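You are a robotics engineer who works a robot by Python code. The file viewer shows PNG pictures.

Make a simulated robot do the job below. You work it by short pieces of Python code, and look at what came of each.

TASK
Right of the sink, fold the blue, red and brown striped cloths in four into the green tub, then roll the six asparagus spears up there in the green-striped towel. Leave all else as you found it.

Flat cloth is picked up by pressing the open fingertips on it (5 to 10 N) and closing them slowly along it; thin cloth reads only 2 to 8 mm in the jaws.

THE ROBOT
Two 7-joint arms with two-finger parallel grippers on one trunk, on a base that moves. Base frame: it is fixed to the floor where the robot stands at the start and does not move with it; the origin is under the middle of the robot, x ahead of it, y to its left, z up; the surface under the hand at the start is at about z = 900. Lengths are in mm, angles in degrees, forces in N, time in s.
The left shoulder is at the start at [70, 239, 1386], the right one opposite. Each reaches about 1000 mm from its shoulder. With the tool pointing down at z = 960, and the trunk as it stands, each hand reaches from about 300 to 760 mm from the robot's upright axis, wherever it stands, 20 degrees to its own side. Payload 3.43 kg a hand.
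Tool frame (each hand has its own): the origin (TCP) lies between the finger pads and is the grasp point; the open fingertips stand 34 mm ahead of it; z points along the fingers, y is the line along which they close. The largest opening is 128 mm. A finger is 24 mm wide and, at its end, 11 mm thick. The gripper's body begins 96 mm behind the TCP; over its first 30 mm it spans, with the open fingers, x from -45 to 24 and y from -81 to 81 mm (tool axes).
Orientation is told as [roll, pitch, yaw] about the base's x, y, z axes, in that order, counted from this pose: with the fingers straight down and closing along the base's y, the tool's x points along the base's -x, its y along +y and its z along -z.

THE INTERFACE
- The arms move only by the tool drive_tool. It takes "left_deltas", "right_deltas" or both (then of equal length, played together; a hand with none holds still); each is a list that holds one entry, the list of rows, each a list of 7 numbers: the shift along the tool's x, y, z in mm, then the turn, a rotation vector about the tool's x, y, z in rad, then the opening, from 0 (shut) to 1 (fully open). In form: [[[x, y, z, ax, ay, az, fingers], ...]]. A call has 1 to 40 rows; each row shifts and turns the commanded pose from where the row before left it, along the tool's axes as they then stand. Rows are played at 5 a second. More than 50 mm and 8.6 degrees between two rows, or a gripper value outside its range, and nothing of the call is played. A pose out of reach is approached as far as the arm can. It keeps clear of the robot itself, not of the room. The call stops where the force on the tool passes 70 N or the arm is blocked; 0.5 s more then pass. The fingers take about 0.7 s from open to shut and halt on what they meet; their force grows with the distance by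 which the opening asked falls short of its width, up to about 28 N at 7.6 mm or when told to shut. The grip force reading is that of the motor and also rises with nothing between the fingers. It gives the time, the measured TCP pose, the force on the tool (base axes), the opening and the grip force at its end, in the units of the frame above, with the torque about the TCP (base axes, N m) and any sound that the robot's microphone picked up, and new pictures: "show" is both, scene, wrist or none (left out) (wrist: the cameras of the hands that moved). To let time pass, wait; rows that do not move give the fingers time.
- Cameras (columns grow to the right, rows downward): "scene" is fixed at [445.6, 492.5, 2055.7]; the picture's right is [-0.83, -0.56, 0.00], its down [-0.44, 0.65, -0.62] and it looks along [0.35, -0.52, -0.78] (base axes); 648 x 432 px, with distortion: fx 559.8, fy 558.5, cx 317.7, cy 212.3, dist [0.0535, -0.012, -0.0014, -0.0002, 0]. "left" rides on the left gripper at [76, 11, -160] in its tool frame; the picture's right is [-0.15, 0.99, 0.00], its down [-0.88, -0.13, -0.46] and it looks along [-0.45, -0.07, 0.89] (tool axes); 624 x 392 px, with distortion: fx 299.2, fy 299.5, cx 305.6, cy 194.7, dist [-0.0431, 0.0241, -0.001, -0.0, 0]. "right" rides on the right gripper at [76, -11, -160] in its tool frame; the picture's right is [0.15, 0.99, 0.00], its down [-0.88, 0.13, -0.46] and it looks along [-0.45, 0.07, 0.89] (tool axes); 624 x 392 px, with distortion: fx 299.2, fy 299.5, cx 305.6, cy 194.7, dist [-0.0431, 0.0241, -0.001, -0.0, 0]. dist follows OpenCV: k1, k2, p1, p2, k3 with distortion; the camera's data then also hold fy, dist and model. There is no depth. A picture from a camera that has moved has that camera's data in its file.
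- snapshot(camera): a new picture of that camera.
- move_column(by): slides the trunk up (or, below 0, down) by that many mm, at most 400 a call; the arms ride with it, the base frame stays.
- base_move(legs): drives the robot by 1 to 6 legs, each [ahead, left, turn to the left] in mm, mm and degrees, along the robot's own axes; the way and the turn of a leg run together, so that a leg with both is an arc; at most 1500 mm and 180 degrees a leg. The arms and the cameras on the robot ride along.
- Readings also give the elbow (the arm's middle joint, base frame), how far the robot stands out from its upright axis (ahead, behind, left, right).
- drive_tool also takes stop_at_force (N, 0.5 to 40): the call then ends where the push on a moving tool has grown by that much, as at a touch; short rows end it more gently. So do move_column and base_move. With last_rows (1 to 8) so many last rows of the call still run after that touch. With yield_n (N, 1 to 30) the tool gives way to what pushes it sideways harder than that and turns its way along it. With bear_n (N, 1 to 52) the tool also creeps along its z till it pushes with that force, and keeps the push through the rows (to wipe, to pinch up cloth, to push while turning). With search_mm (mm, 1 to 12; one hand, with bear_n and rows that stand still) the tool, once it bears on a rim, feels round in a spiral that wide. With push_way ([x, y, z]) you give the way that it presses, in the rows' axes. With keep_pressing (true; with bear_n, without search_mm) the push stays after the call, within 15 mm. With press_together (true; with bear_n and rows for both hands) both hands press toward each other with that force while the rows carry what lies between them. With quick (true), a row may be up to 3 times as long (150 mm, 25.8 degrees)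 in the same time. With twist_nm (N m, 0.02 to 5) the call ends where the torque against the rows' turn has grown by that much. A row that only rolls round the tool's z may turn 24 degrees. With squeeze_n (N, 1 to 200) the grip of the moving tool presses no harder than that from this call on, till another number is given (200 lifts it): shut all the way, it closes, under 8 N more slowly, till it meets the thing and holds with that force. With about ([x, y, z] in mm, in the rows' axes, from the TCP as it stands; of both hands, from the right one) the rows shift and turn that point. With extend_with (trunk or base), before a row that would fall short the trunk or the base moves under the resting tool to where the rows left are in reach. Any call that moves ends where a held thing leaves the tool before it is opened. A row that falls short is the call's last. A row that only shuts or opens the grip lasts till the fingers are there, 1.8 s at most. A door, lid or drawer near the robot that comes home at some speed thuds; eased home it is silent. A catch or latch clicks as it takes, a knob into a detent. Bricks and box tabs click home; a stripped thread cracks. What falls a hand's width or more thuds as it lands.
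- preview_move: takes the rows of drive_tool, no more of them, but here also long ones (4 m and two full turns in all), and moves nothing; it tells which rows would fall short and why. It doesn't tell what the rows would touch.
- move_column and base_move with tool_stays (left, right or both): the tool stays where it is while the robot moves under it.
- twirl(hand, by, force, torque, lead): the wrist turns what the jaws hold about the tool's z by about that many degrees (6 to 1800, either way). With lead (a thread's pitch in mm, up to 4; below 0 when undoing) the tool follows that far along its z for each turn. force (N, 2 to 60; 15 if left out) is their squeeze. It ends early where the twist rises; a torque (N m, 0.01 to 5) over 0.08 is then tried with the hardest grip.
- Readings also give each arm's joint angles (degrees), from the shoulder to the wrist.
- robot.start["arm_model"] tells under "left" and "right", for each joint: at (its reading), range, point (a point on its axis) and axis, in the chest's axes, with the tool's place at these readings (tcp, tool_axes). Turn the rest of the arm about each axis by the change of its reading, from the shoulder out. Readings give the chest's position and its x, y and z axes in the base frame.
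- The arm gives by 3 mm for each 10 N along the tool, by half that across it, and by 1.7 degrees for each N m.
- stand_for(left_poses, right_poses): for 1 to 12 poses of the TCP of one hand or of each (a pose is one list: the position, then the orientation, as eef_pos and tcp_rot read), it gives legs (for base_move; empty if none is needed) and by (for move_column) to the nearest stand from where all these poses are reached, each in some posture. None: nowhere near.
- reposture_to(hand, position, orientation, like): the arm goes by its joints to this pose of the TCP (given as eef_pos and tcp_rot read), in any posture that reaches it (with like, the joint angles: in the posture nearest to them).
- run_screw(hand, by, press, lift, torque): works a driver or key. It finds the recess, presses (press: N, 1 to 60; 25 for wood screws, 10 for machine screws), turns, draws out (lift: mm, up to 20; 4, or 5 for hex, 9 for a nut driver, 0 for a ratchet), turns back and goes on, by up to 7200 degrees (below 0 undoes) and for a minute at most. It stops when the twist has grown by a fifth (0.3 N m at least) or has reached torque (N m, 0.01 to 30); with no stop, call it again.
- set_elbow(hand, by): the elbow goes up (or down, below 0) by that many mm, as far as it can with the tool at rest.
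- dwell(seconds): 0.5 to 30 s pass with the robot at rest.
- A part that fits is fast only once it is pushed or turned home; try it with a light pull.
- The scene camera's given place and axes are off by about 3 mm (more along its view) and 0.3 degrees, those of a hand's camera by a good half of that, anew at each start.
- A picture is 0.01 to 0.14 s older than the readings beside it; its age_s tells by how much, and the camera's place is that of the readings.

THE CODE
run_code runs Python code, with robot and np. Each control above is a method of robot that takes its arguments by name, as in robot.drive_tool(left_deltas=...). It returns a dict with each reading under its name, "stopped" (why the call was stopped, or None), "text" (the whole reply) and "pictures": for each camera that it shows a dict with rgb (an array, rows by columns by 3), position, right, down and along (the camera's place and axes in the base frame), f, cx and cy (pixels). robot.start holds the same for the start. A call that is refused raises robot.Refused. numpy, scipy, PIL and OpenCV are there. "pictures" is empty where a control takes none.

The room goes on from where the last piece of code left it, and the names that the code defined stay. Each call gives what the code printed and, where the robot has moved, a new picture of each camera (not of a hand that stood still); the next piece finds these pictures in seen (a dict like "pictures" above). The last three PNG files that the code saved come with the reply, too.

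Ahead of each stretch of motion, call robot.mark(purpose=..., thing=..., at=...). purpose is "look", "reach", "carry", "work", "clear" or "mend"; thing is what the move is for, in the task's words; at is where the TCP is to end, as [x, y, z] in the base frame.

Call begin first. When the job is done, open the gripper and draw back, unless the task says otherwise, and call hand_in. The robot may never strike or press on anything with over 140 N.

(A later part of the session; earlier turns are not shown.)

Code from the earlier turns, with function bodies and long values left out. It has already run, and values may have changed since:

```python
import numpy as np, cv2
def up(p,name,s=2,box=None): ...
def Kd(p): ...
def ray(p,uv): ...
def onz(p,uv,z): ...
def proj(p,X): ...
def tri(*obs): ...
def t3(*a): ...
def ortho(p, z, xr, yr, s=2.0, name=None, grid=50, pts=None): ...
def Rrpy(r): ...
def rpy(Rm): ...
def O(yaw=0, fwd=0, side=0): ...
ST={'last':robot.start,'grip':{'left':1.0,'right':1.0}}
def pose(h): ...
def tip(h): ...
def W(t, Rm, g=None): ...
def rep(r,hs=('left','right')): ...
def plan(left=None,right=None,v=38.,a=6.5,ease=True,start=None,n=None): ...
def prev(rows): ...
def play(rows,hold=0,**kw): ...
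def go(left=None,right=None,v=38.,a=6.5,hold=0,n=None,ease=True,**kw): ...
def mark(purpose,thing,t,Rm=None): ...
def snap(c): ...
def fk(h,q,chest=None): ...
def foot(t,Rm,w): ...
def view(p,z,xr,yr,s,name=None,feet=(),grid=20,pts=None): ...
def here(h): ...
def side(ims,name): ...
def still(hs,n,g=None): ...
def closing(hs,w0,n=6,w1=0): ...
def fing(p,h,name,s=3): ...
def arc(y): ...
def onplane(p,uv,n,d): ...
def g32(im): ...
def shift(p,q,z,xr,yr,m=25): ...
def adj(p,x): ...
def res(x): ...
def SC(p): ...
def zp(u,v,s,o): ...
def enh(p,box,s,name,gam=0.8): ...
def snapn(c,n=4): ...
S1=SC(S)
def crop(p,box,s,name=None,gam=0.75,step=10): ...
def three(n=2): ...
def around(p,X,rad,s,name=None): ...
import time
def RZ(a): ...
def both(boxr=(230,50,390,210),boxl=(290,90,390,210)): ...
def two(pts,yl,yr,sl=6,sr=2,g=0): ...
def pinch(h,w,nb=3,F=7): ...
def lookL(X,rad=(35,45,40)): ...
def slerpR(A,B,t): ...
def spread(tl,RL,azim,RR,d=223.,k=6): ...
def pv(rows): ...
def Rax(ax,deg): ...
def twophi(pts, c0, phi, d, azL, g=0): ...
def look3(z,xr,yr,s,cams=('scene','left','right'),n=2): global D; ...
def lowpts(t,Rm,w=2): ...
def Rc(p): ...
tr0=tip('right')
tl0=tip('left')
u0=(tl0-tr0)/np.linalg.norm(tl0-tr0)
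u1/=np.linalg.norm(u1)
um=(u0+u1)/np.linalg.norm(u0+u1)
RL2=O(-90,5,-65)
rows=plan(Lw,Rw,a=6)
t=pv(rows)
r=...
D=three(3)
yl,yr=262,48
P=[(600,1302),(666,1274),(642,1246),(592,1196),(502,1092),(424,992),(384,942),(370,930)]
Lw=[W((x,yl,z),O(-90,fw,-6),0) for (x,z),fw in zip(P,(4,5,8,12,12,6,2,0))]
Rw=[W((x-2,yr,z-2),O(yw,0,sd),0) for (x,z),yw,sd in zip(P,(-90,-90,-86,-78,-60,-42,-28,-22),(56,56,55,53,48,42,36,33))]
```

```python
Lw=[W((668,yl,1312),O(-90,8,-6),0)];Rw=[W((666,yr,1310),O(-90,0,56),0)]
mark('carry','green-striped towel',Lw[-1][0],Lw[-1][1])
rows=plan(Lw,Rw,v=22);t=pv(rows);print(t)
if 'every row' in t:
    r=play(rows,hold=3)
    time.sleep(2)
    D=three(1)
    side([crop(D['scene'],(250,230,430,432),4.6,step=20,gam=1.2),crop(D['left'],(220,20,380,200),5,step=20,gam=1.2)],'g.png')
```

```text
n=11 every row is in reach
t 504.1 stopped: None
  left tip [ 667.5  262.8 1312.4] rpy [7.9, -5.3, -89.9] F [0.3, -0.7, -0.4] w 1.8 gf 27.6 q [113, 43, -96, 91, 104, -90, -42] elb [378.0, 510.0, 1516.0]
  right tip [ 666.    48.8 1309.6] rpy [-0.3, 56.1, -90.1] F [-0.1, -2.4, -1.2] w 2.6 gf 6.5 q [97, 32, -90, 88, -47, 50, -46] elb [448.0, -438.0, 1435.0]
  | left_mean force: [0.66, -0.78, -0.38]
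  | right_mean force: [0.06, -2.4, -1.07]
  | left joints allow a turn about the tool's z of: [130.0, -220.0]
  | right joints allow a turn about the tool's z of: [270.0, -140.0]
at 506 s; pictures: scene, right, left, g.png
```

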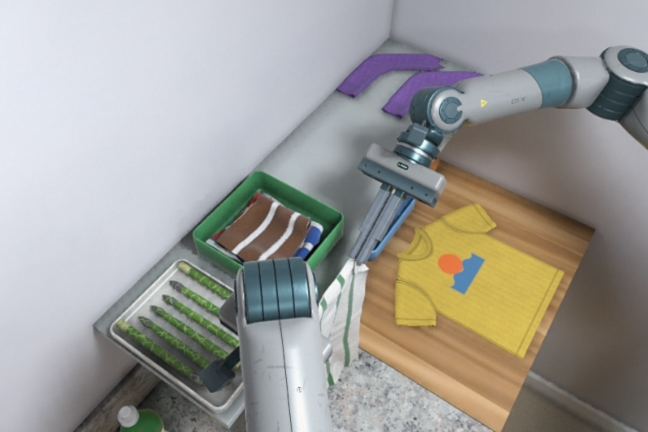

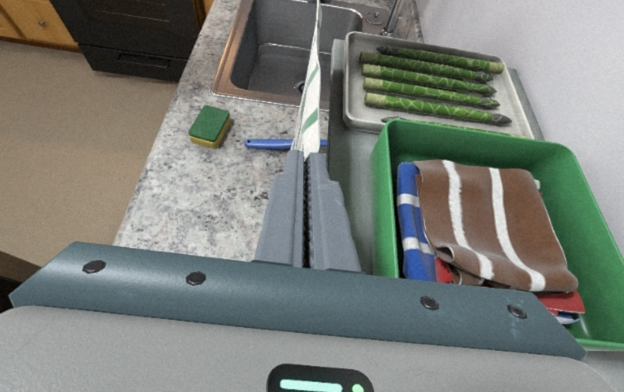

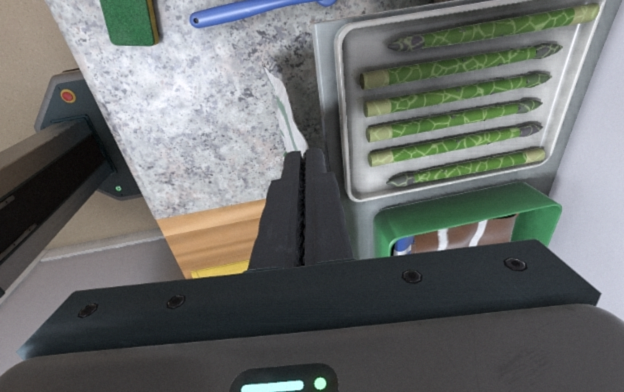

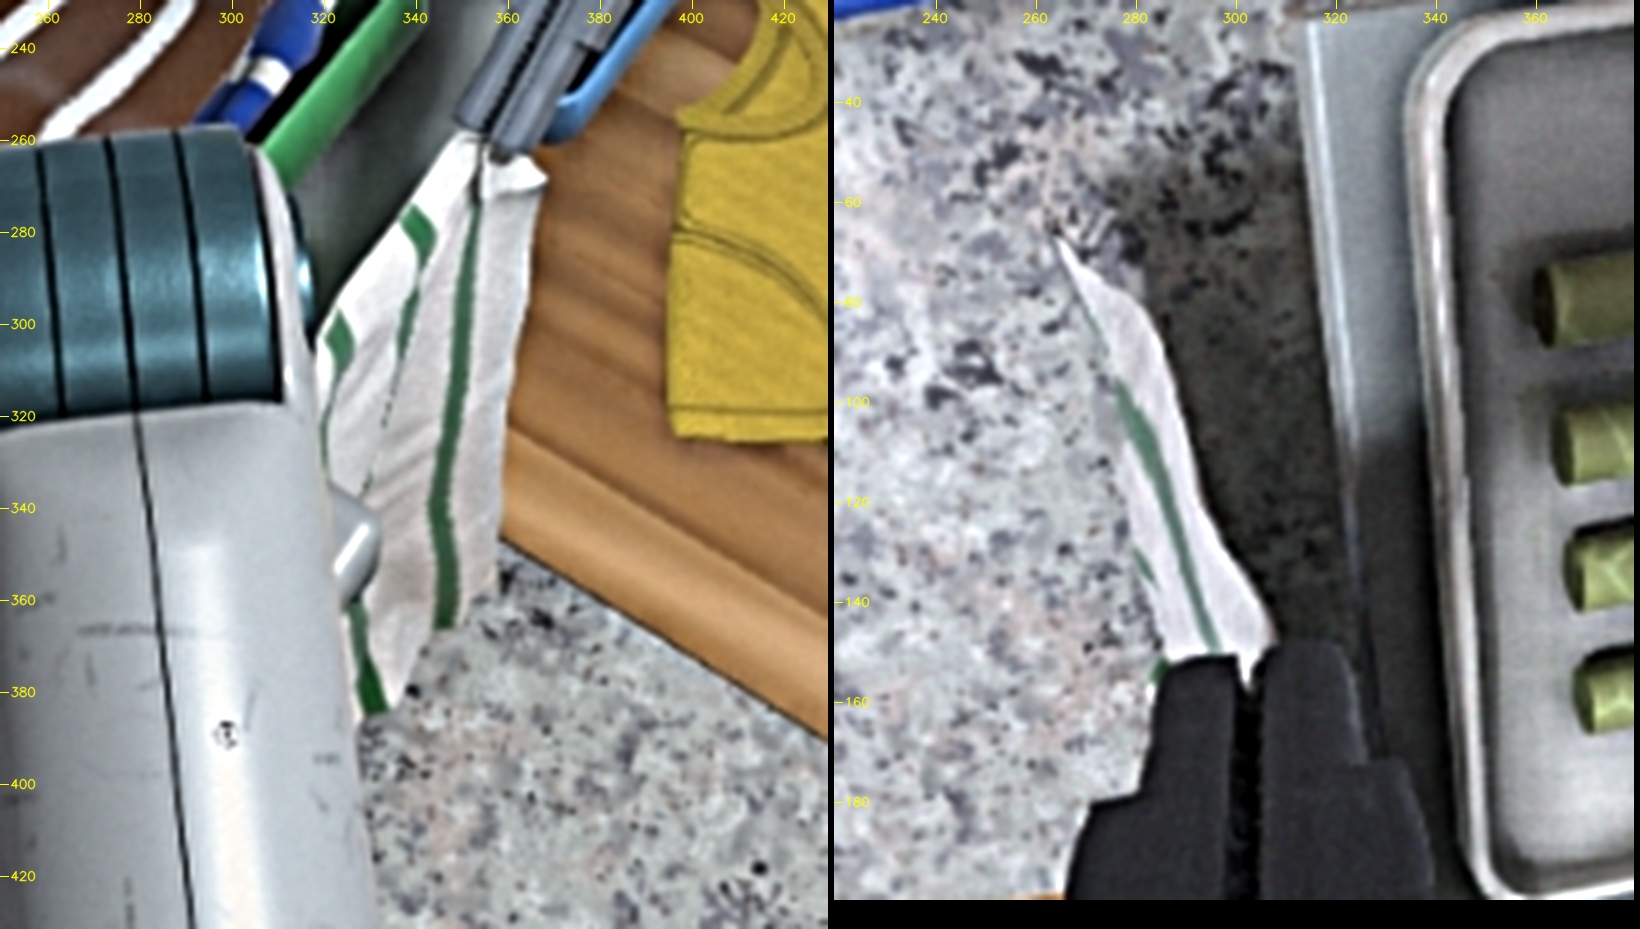

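```python
Dtray=three(4)
o,v=ray(Dtray['scene'],(358,357))
for z_ in(940,960,980,1000): print((o+v*(z_-o[2])/v[2]).round())
side([view(Dtray['left'],1233,(700,980),(140,360),3.6),view(S1,1233,(700,980),(140,360),3.6)],'h.png')
```

```text
[644.  32. 940.]
[640.  40. 960.]
[636.  48. 980.]
[ 633.   56. 1000.]
at 506 s; pictures: h.png
```

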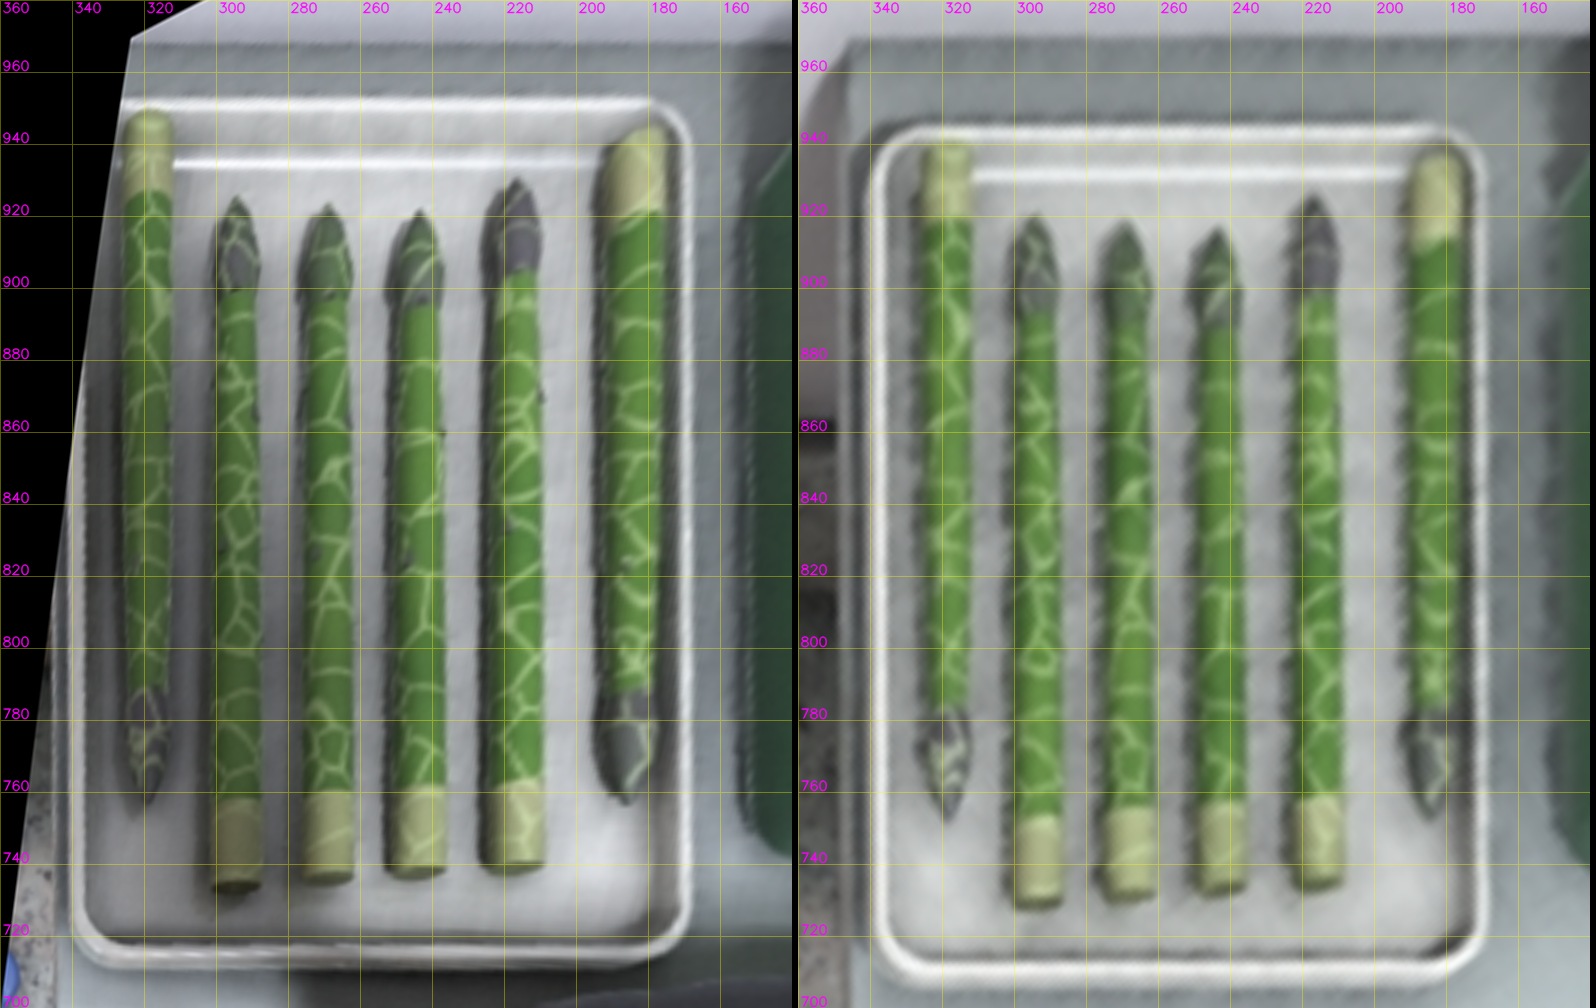

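```python
P=[(520,1312),(392,1304),(412,1279),(462,1226),(560,1116),(660,1000),(704,946),(716,931)]
Lw=[W((x,yl,z),O(-90,fw,-6),0) for (x,z),fw in zip(P,(4,-2,-2,0,5,14,22,24))]
Rw=[W((x+dx,yr,z-2),O(yw,fw,sd),0) for (x,z),dx,yw,fw,sd in zip(P,(0,0,0,1,3,6,8,9),(-90,-90,-94,-102,-122,-142,-155,-160),(0,0,0,0,6,16,23,25),(56,52,52,50,46,40,35,32))]
rows=plan(Lw,Rw,v=[30,28,18,24,28,28,22,12]);t=pv(rows);print(t)
for w in(Lw[-3],Lw[-1],Rw[-3],Rw[-1]):
    tcp=w[0]-w[1][:,2]*34;B=tcp+np.array([[x,y,z] for x in(-45,100) for y in(-81,81) for z in(-96,-180)])@w[1].T
    print(B[np.argsort(-B[:,0])[:3]].round().tolist(),(tcp-w[1][:,2]*256).round())
```

```text
n=32 every row is in reach
[[707.0, 232.0, 1150.0], [707.0, 377.0, 1134.0], [687.0, 385.0, 1216.0]] [ 590.  291. 1280.]
[[737.0, 233.0, 1087.0], [737.0, 377.0, 1071.0], [703.0, 385.0, 1148.0]] [ 598.  290. 1194.]
[[754.0, -57.0, 1119.0], [731.0, -109.0, 1181.0], [658.0, 59.0, 1180.0]] [ 586. -131. 1212.]
[[780.0, -77.0, 1050.0], [745.0, -118.0, 1115.0], [730.0, 64.0, 1111.0]] [ 602.  -91. 1152.]
at 506 s; pictures: scene
```

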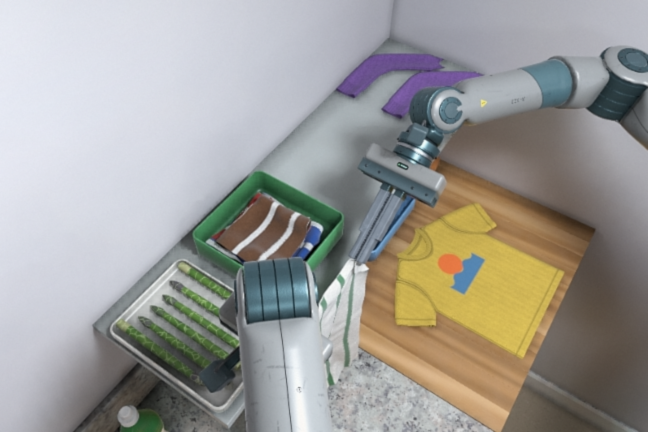

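```python
def handpts(h):
    cy=11 if h=='left' else -11
    B=[[x,y,z] for x in(-45,-10,24) for y in(-81,-40,0,40,81) for z in(-96,-126,-150)]
    B+=[[x,cy+y,z] for x in(55,100) for y in(-22,22) for z in(-185,-140)]
    B+=[[52*np.cos(a),52*np.sin(a),z] for a in np.arange(0,6.28,0.52) for z in(-170,-210,-256,-305)]
    return np.array(B,float)
BOX={'shelf':((693,-620,1200),(976,345,1221)),'sponge':((425,332,900),(505,455,948)),'jug':((795,110,900),(925,245,1075)),'counter':((339,-620,800),(976,508,916)),'tub':((738,-50,1221),(942,145,1270)),'tray':((710,166,1221),(955,343,1244)),'bottle':((835,375,900),(905,445,1140))}
def clear_(PP=None):
    PP=PP or ST['PP'];out={}
    for h,(Tt,Rt) in PP.items():
        Pw=(Tt-Rt[:,:,2]*34)[:,None,:]+np.einsum('kij,nj->kni',Rt,handpts(h))
        for n_,(lo,hi) in BOX.items():
            d=np.linalg.norm(np.maximum(np.maximum(np.array(lo)-Pw,Pw-np.array(hi)),0),axis=2).min(1)
            if d.min()<45: out[h,n_]=(round(float(d.min())),int(d.argmin()))
    return out
print(clear_())
```

```text
{('left', 'shelf'): (2, 26), ('left', 'tray'): (23, 26), ('right', 'shelf'): (1, 27)}
at 506 s; pictures: none, as the robot has not moved
```

```python
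print(BOX)
print(tip('left'),tip('right'))
```

```text
{'shelf': ((693, -620, 1200), (976, 345, 1221)), 'sponge': ((425, 332, 900), (505, 455, 948)), 'jug': ((795, 110, 900), (925, 245, 1075)), 'counter': ((339, -620, 800), (976, 508, 916)), 'tub': ((738, -50, 1221), (942, 145, 1270)), 'tray': ((710, 166, 1221), (955, 343, 1244)), 'bottle': ((835, 375, 900), (905, 445, 1140))}
[ 667.4785368   262.79736686 1312.36665896] [ 665.97123072   48.82029858 1309.63692624]
at 506 s; pictures: none, as the robot has not moved
```

```python
D=three(2)
side([crop(D['scene'],(130,60,520,400),2.4,step=50)],'n1.png')
side([crop(D['left'],(0,0,624,392),1.3,step=50),crop(D['right'],(0,0,624,392),1.3,step=50)],'n2.png')
yl,yr=262,48
P=[(520,1312),(392,1304),(412,1279),(462,1226),(560,1116),(655,1004),(702,946),(716,931)]
fl=(4,-2,-2,0,9,25,34,36)
Lw=[W((x,yl,z),O(-90,f,-6)) for (x,z),f in zip(P,fl)]
dx=(0,0,0,1,3,6,8,9)
yw=(-90,-90,-94,-102,-120,-135,-142,-145);fr=(0,0,0,0,10,26,33,35);sd=(56,52,52,50,46,40,35,32)
Rw=[W((x+d,yr,z-2),O(a,f,s)) for (x,z),d,a,f,s in zip(P,dx,yw,fr,sd)]
rows=plan(Lw,Rw,v=[30,28,18,24,28,28,22,12])
print(pv(rows));print(clear_())
```

```text
n=32 every row is in reach
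{('left', 'shelf'): (35, 26), ('right', 'shelf'): (39, 26)}
at 506 s; pictures: scene, n1.png, n2.png
```

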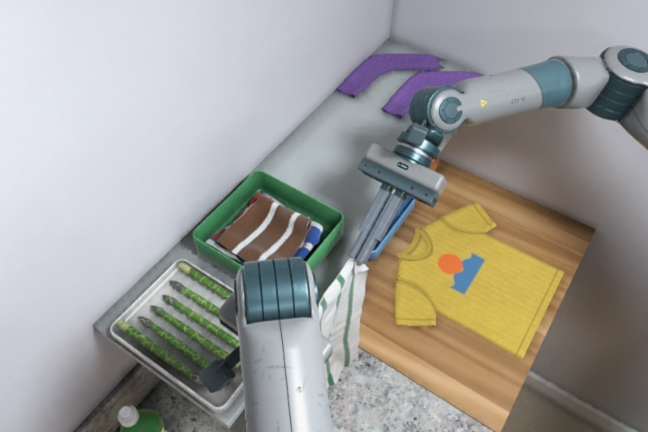

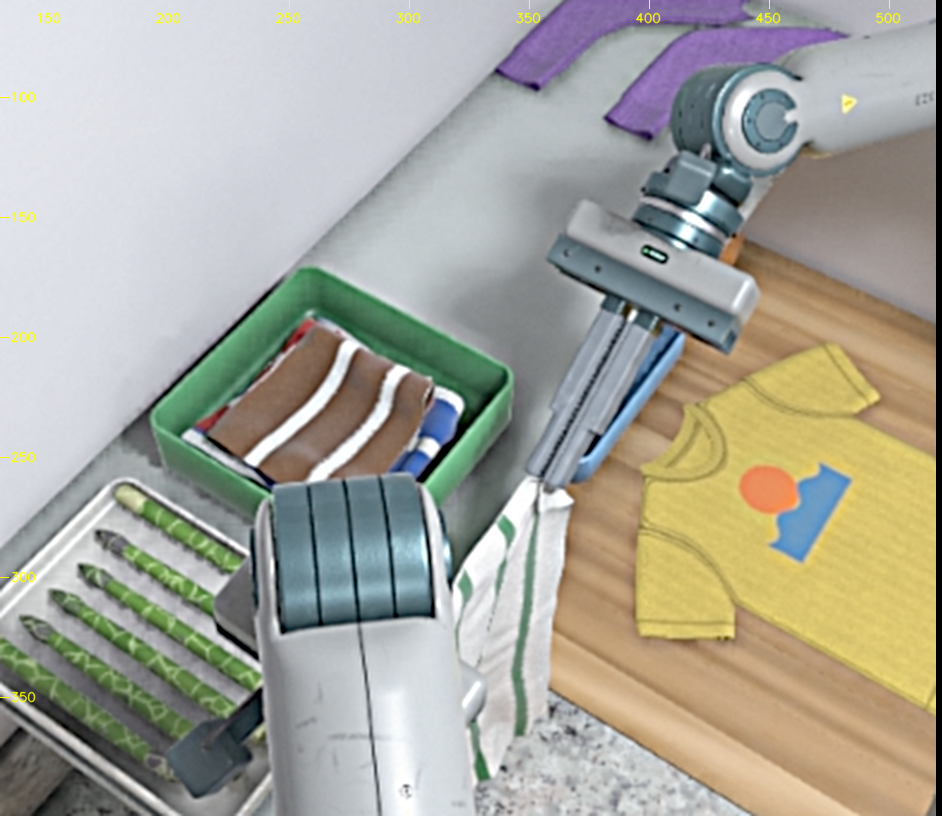

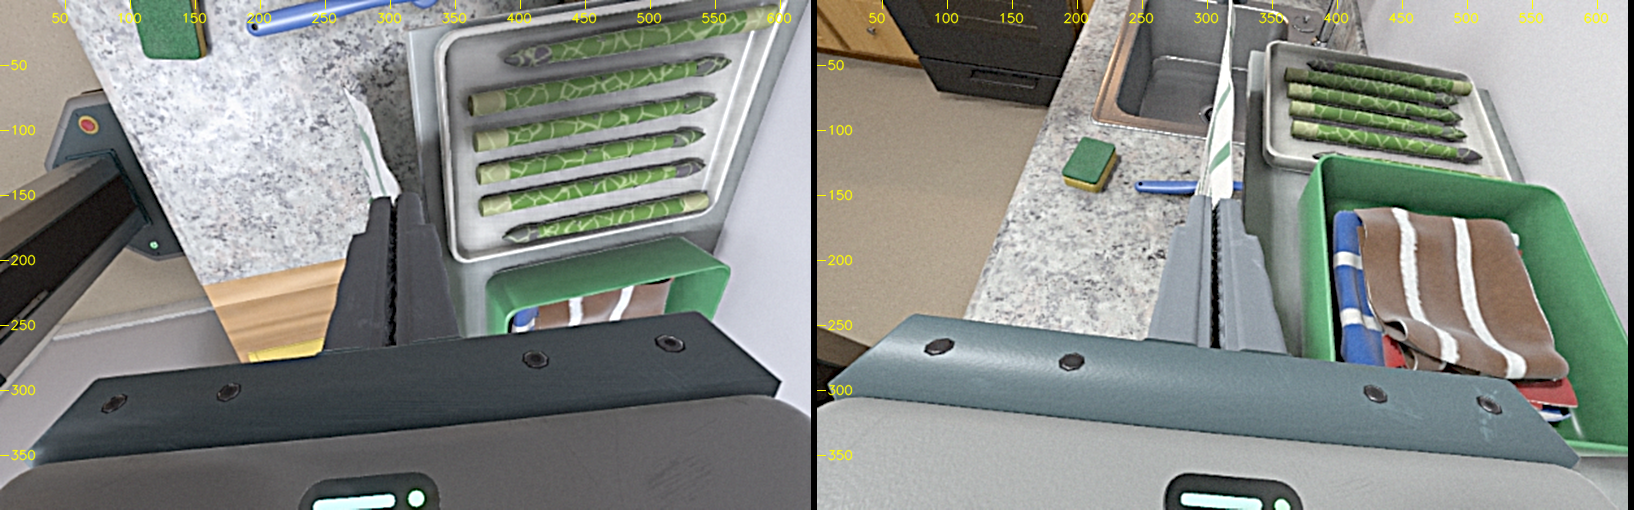

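```python
mark('carry','green-striped towel',Lw[-1][0],Lw[-1][1])
r=play(rows)
look3(917,(320,800),(-20,340),1.5)
```

```text
t 512.6 stopped: None
  left tip [717.7 261.1 931.3] rpy [36.0, -6.1, -90.1] F [1.3, -1.3, -1.0] w 1.8 gf 27.8 q [75, 47, -106, 101, 34, -48, -6] elb [374.0, 529.0, 1298.0]
  right tip [725.2  48.6 929.4] rpy [-12.8, 44.8, -160.6] F [-0.7, 0.4, 0.6] w 2.6 gf 7.3 q [67, 22, -99, 90, -153, 41, 73] elb [446.0, -368.0, 1227.0]
  | left joints allow a turn about the tool's z of: [200.0, -280.0]
  | right joints allow a turn about the tool's z of: [170.0, -280.0]
at 513 s; pictures: scene, right, left, a.png, b.png
```

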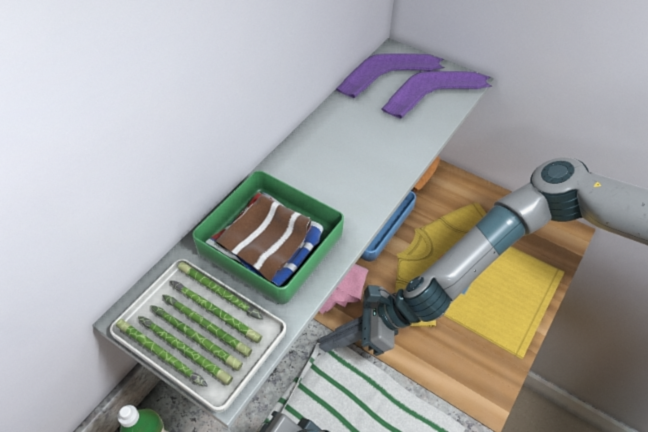

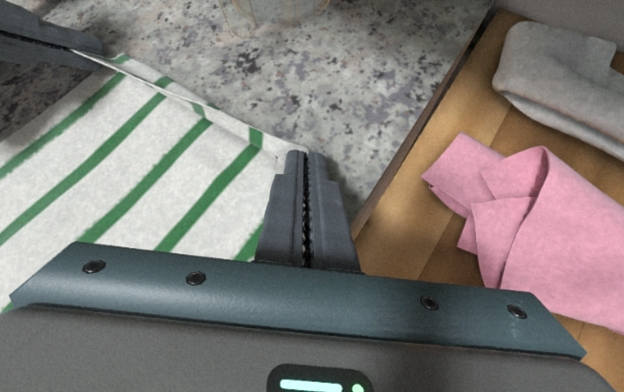

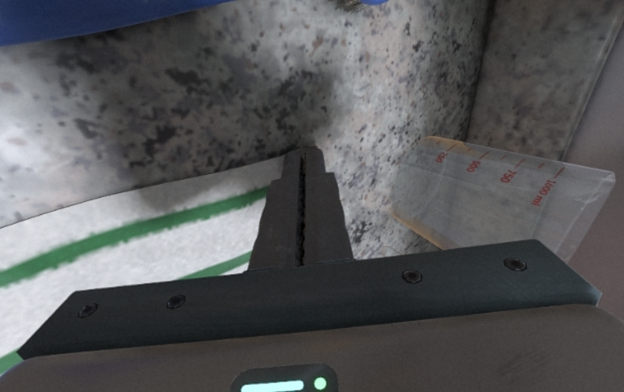

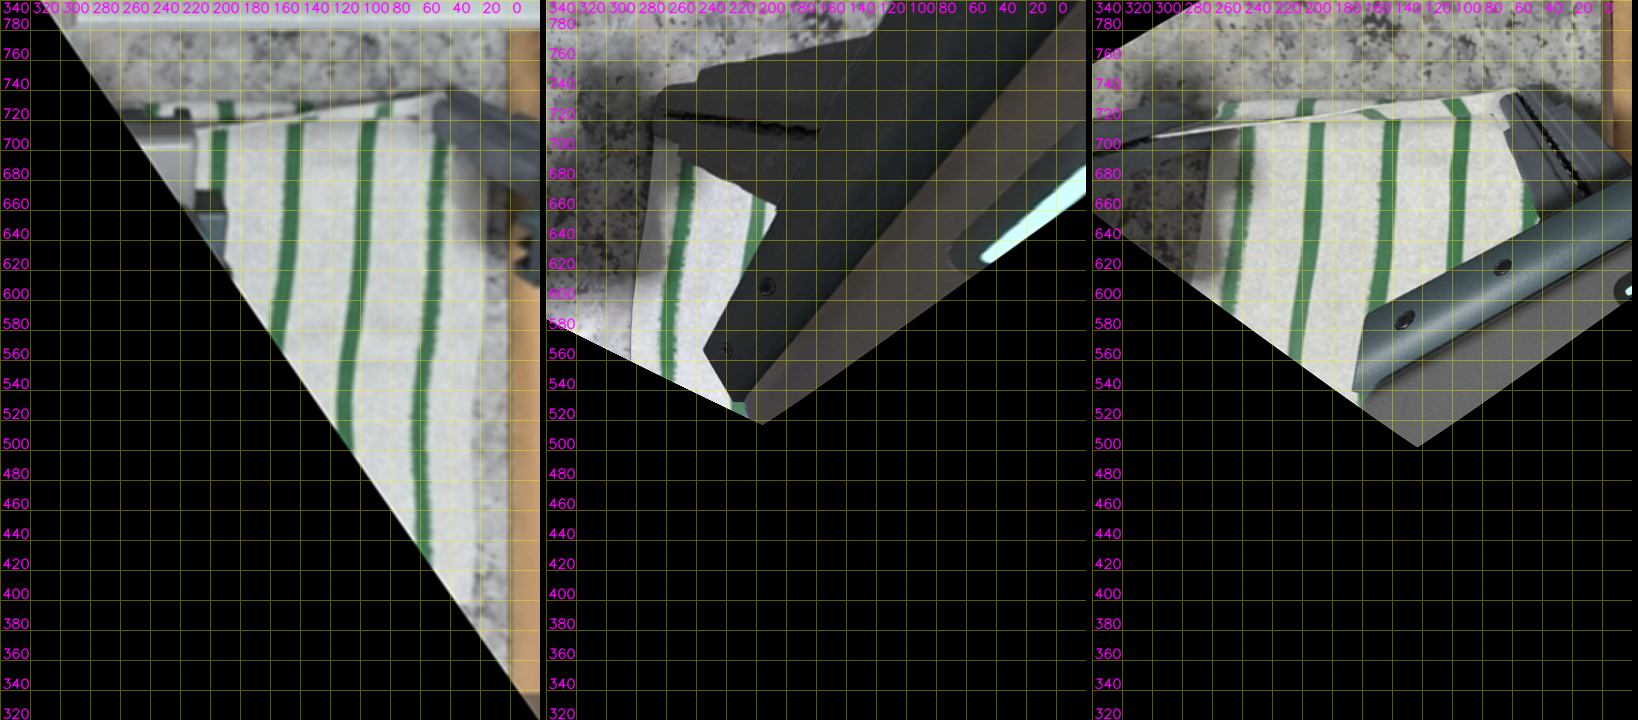

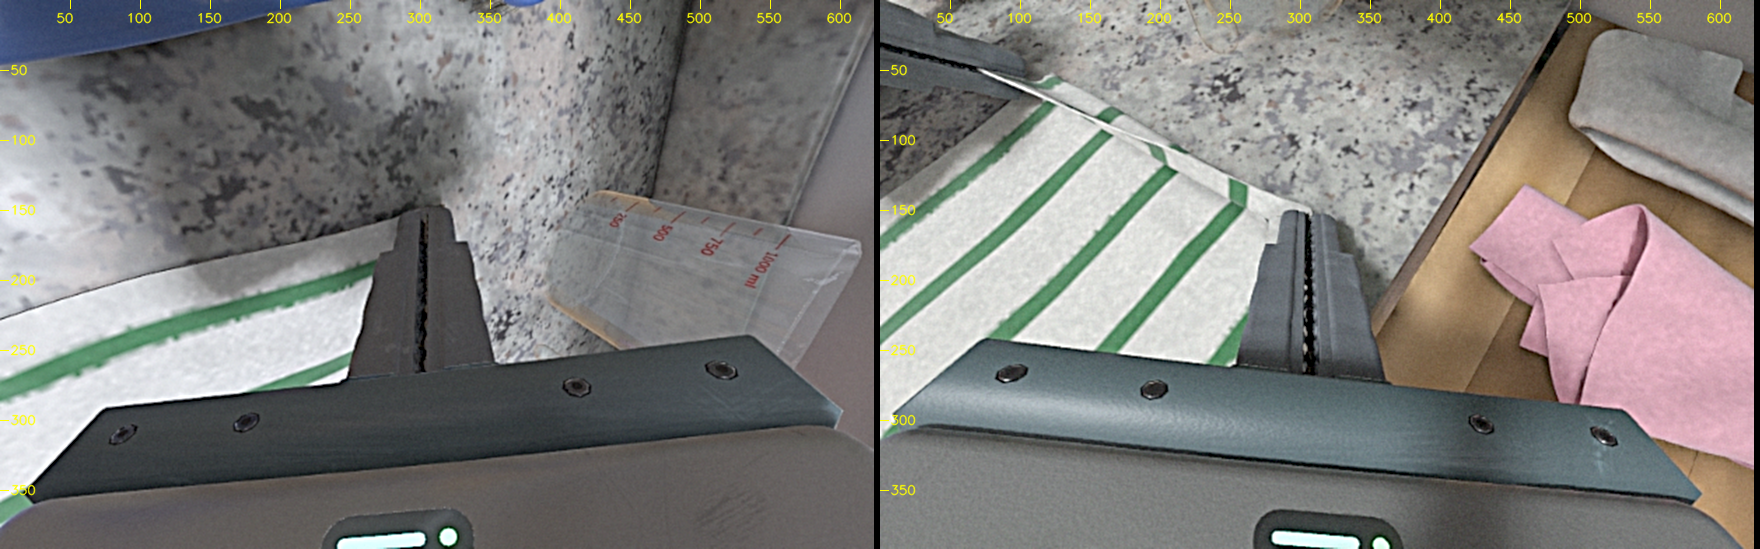

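```python
side([crop(D['right'],(20,10,380,270),2.6,step=20),crop(D['scene'],(270,320,400,420),6,step=20)],'n3.png')
print(lowpts(tip('left'),pose('left')[1],2),lowpts(tip('right'),pose('right')[1],2))
print(pose('right')[1].round(2))
```

```text
(array([[576., 291., 986.],
       [576., 223., 993.]]), array([708., 272., 923.])) (array([[ 659.,  -89.,  975.],
       [ 641., -102.,  996.]]), array([723.,  35., 919.]))
[[ 0.67  0.47  0.57]
 [ 0.24 -0.87  0.44]
 [ 0.7  -0.16 -0.69]]
at 513 s; pictures: n3.png
```

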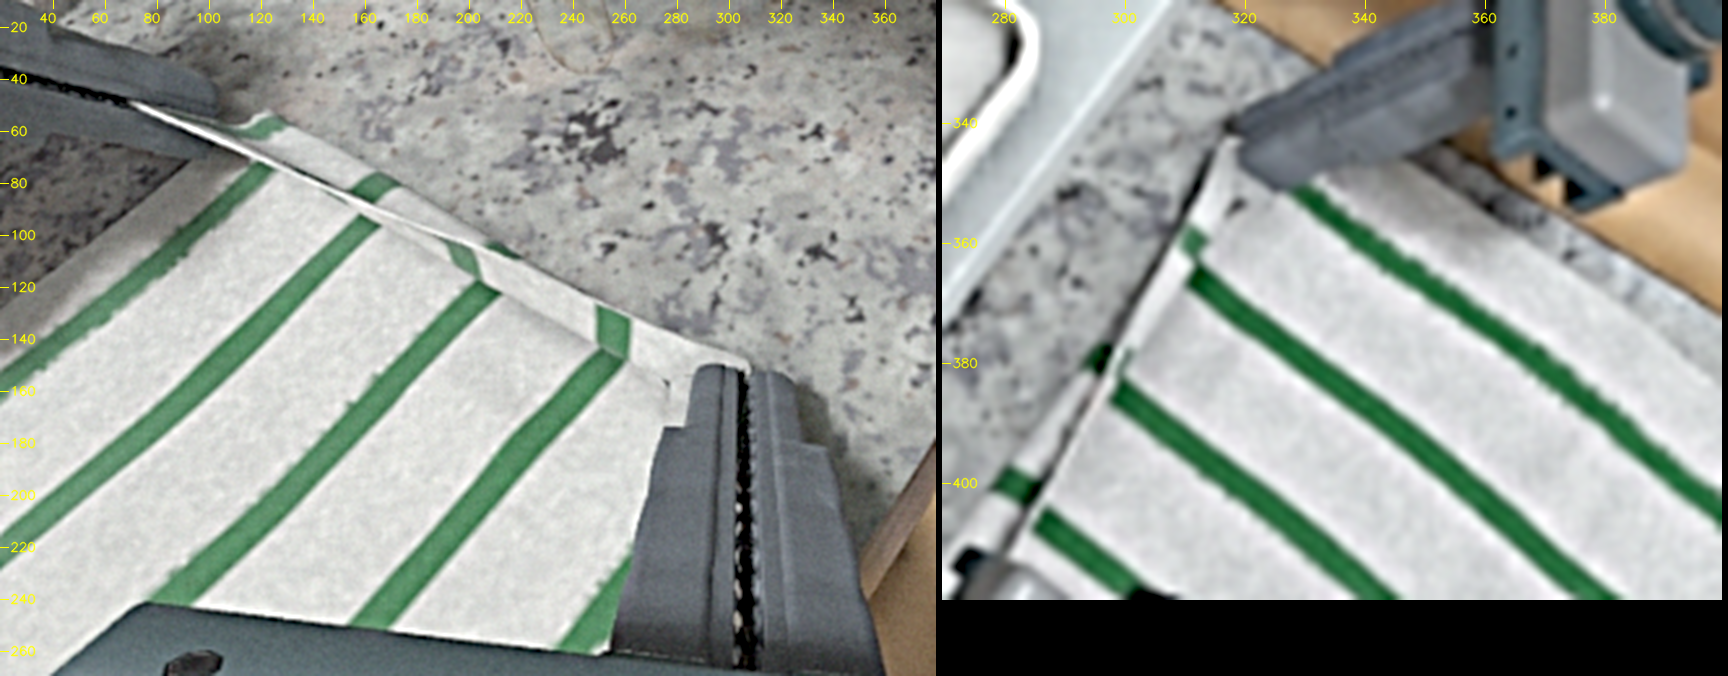

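```python
RL,RR=pose('left')[1],pose('right')[1]
Lw=[W((721,261,934),RL,20),W((756,261,936),RL,22),W((748,261,962),O(-90,37,-6),22),W((660,258,1020),O(-90,26,-6),20),W((600,255,1090),O(-90,10,-4),18)]
Rw=[W((727,47,933),RR,16),W((744,28,937),RR,18),W((735,15,964),O(-140,36,33),18),W((630,-5,1015),O(-112,20,44),24),W((500,-20,1040),O(-90,0,50),32)]
rows=plan(Lw,Rw,v=[1.6,12,18,34,36])
t=pv(rows);print(t);print(clear_())
if 'every row' in t and all(v[0]>12 for k,v in clear_().items() if k[1]!='counter'):
    mark('clear','green-striped towel',Lw[-1][0],Lw[-1][1])
    r=play(rows)
    look3(917,(320,800),(-20,340),1.5)
```

```text
n=18 every row is in reach
{('left', 'shelf'): (17, 10), ('left', 'tray'): (44, 10), ('right', 'shelf'): (25, 8)}
t 516.8 stopped: None
  left tip [ 598.9  254.3 1089.9] rpy [10.2, -4.1, -89.8] F [0.5, -0.3, -0.5] w 17.7 gf 0.1 q [98, 51, -106, 114, 83, -71, -25] elb [364.0, 551.0, 1421.0]
  right tip [ 500.5  -20.4 1040.1] rpy [-0.2, 49.9, -90.3] F [1.2, -2.5, -0.6] w 31.7 gf 0.1 q [106, 31, -145, 117, -135, -8, 30] elb [438.0, -447.0, 1467.0]
  | left joints allow a turn about the tool's z of: [140.0, -200.0]
  | right joints allow a turn about the tool's z of: [150.0, -230.0]
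at 517 s; pictures: scene, right, left, a.png, b.png
```

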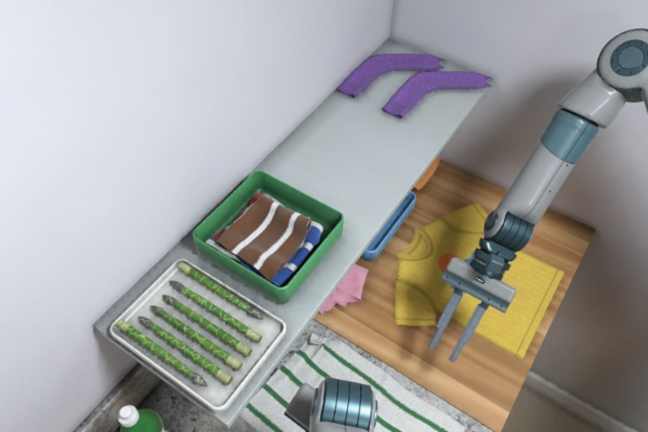

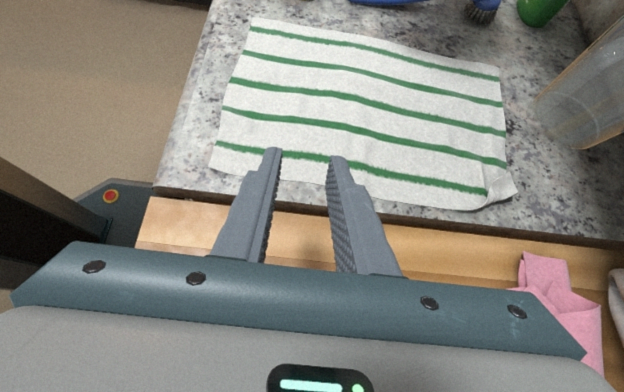

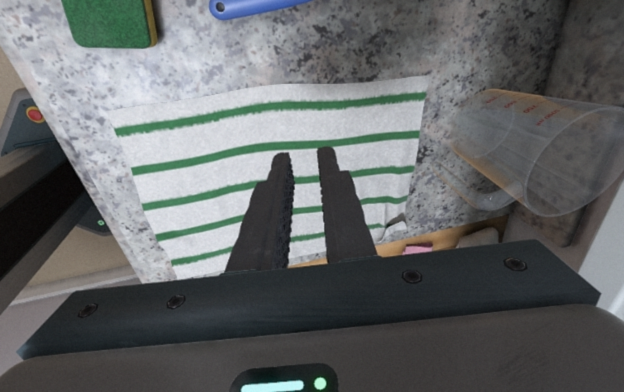

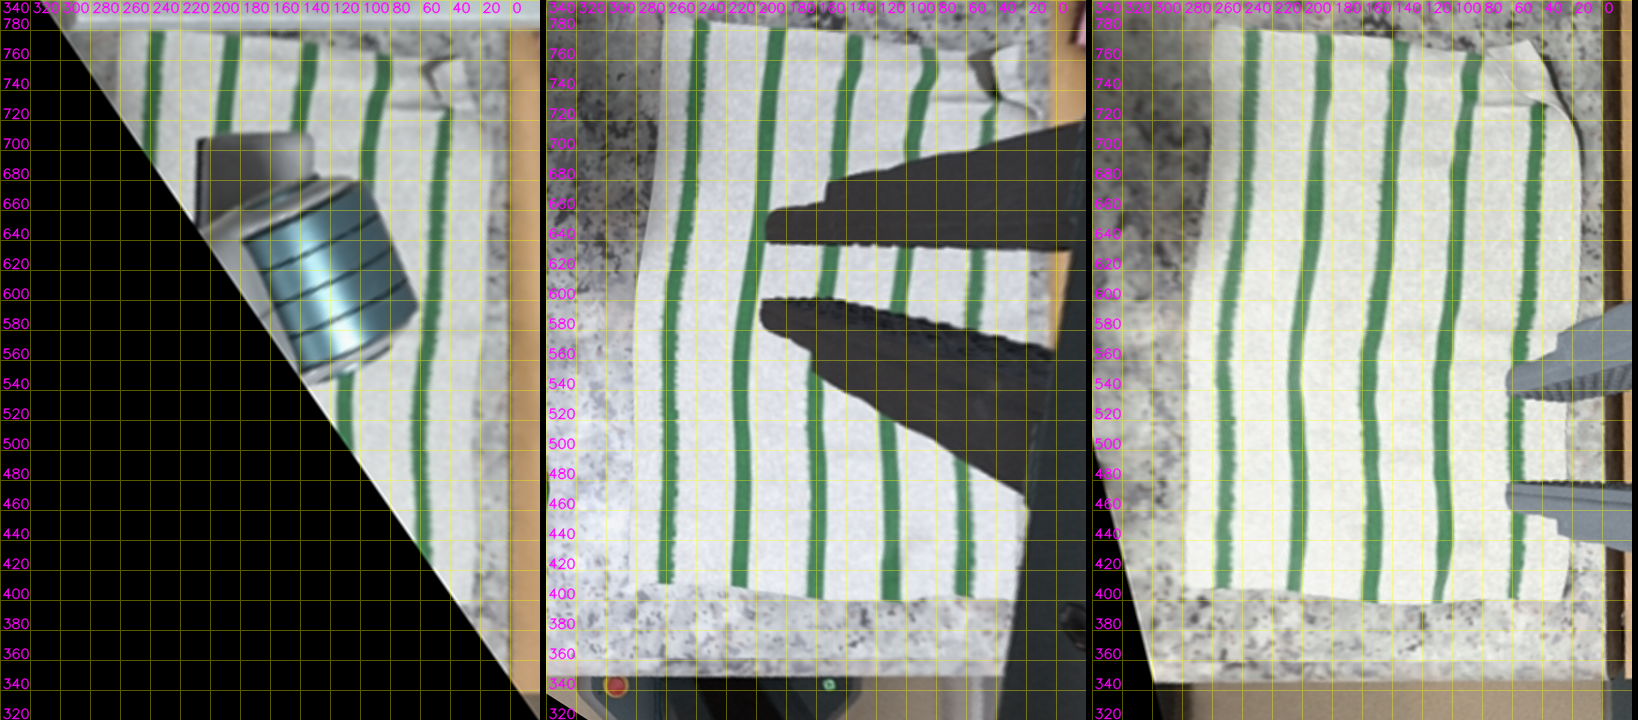

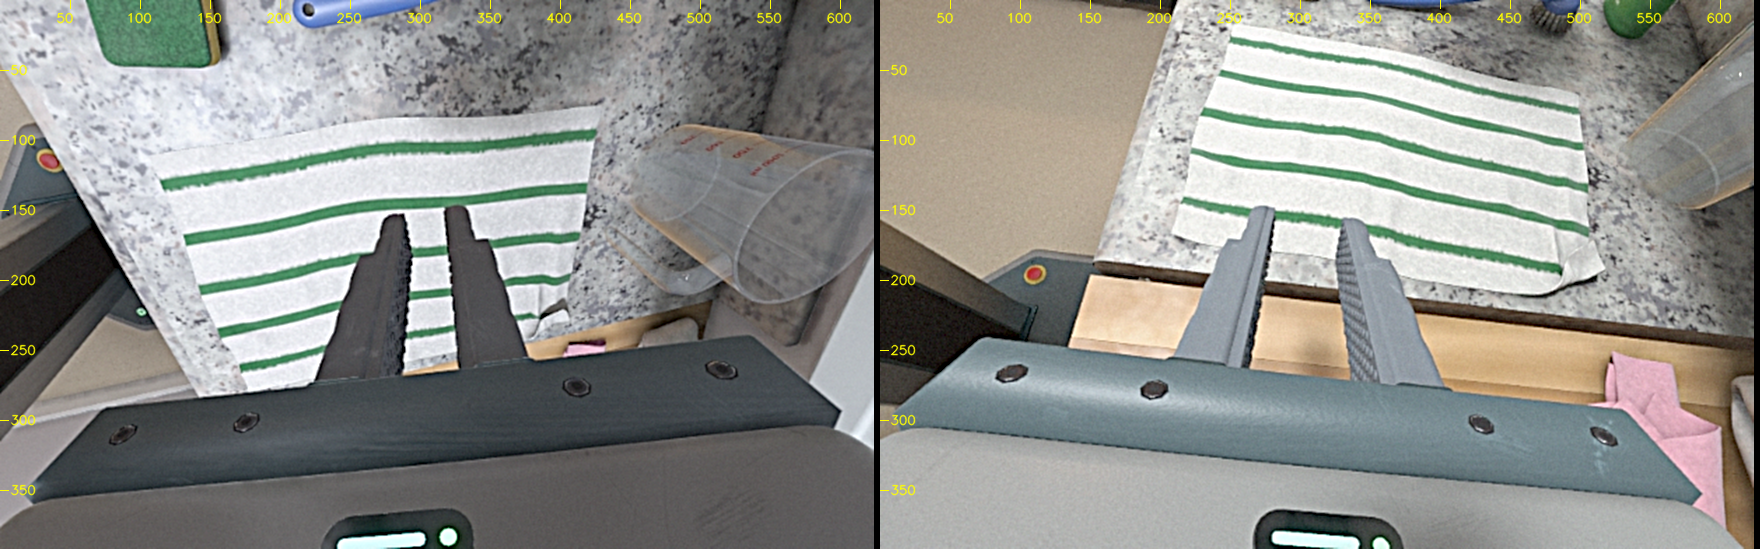

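```python
Dtow=D
OA=O(0,10,0)
Lw=[W((608,248,1190),O(-72,8,-3),18),W((650,238,1285),O(-42,8,-2),19),W((750,222,1305),O(-12,10,0),20),W((828,216,1280),OA,20)]
rows=plan(Lw,None,v=[38,38,36,26],a=7.5)
t=pv(rows);print(t);print(clear_())
if 'every row' in t and all(v[0]>12 for k,v in clear_().items() if k[1]!='counter'):
    mark('reach','asparagus spear 1',(832,216,1229),OA)
    r=play(rows)
    D=three(2)
    side([view(D[c],1233,(700,980),(150,360),3.2) for c in('scene','left')],'a1.png')
    side([crop(D['left'],(0,0,624,392),2.2,step=50)],'b1.png')
```

```text
n=16 every row is in reach
{('left', 'shelf'): (39, 0)}
t 521.0 stopped: None
  left tip [ 828.2  215.  1280.1] rpy [0.3, -10.0, -0.5] F [0.3, -0.5, -0.1] w 20.8 gf 0.1 q [107, 19, -102, 50, 101, -87, 29] elb [468.0, 352.0, 1506.0]
  | left joints allow a turn about the tool's z of: [200.0, -150.0]
at 521 s; pictures: scene, left, a1.png, b1.png
```

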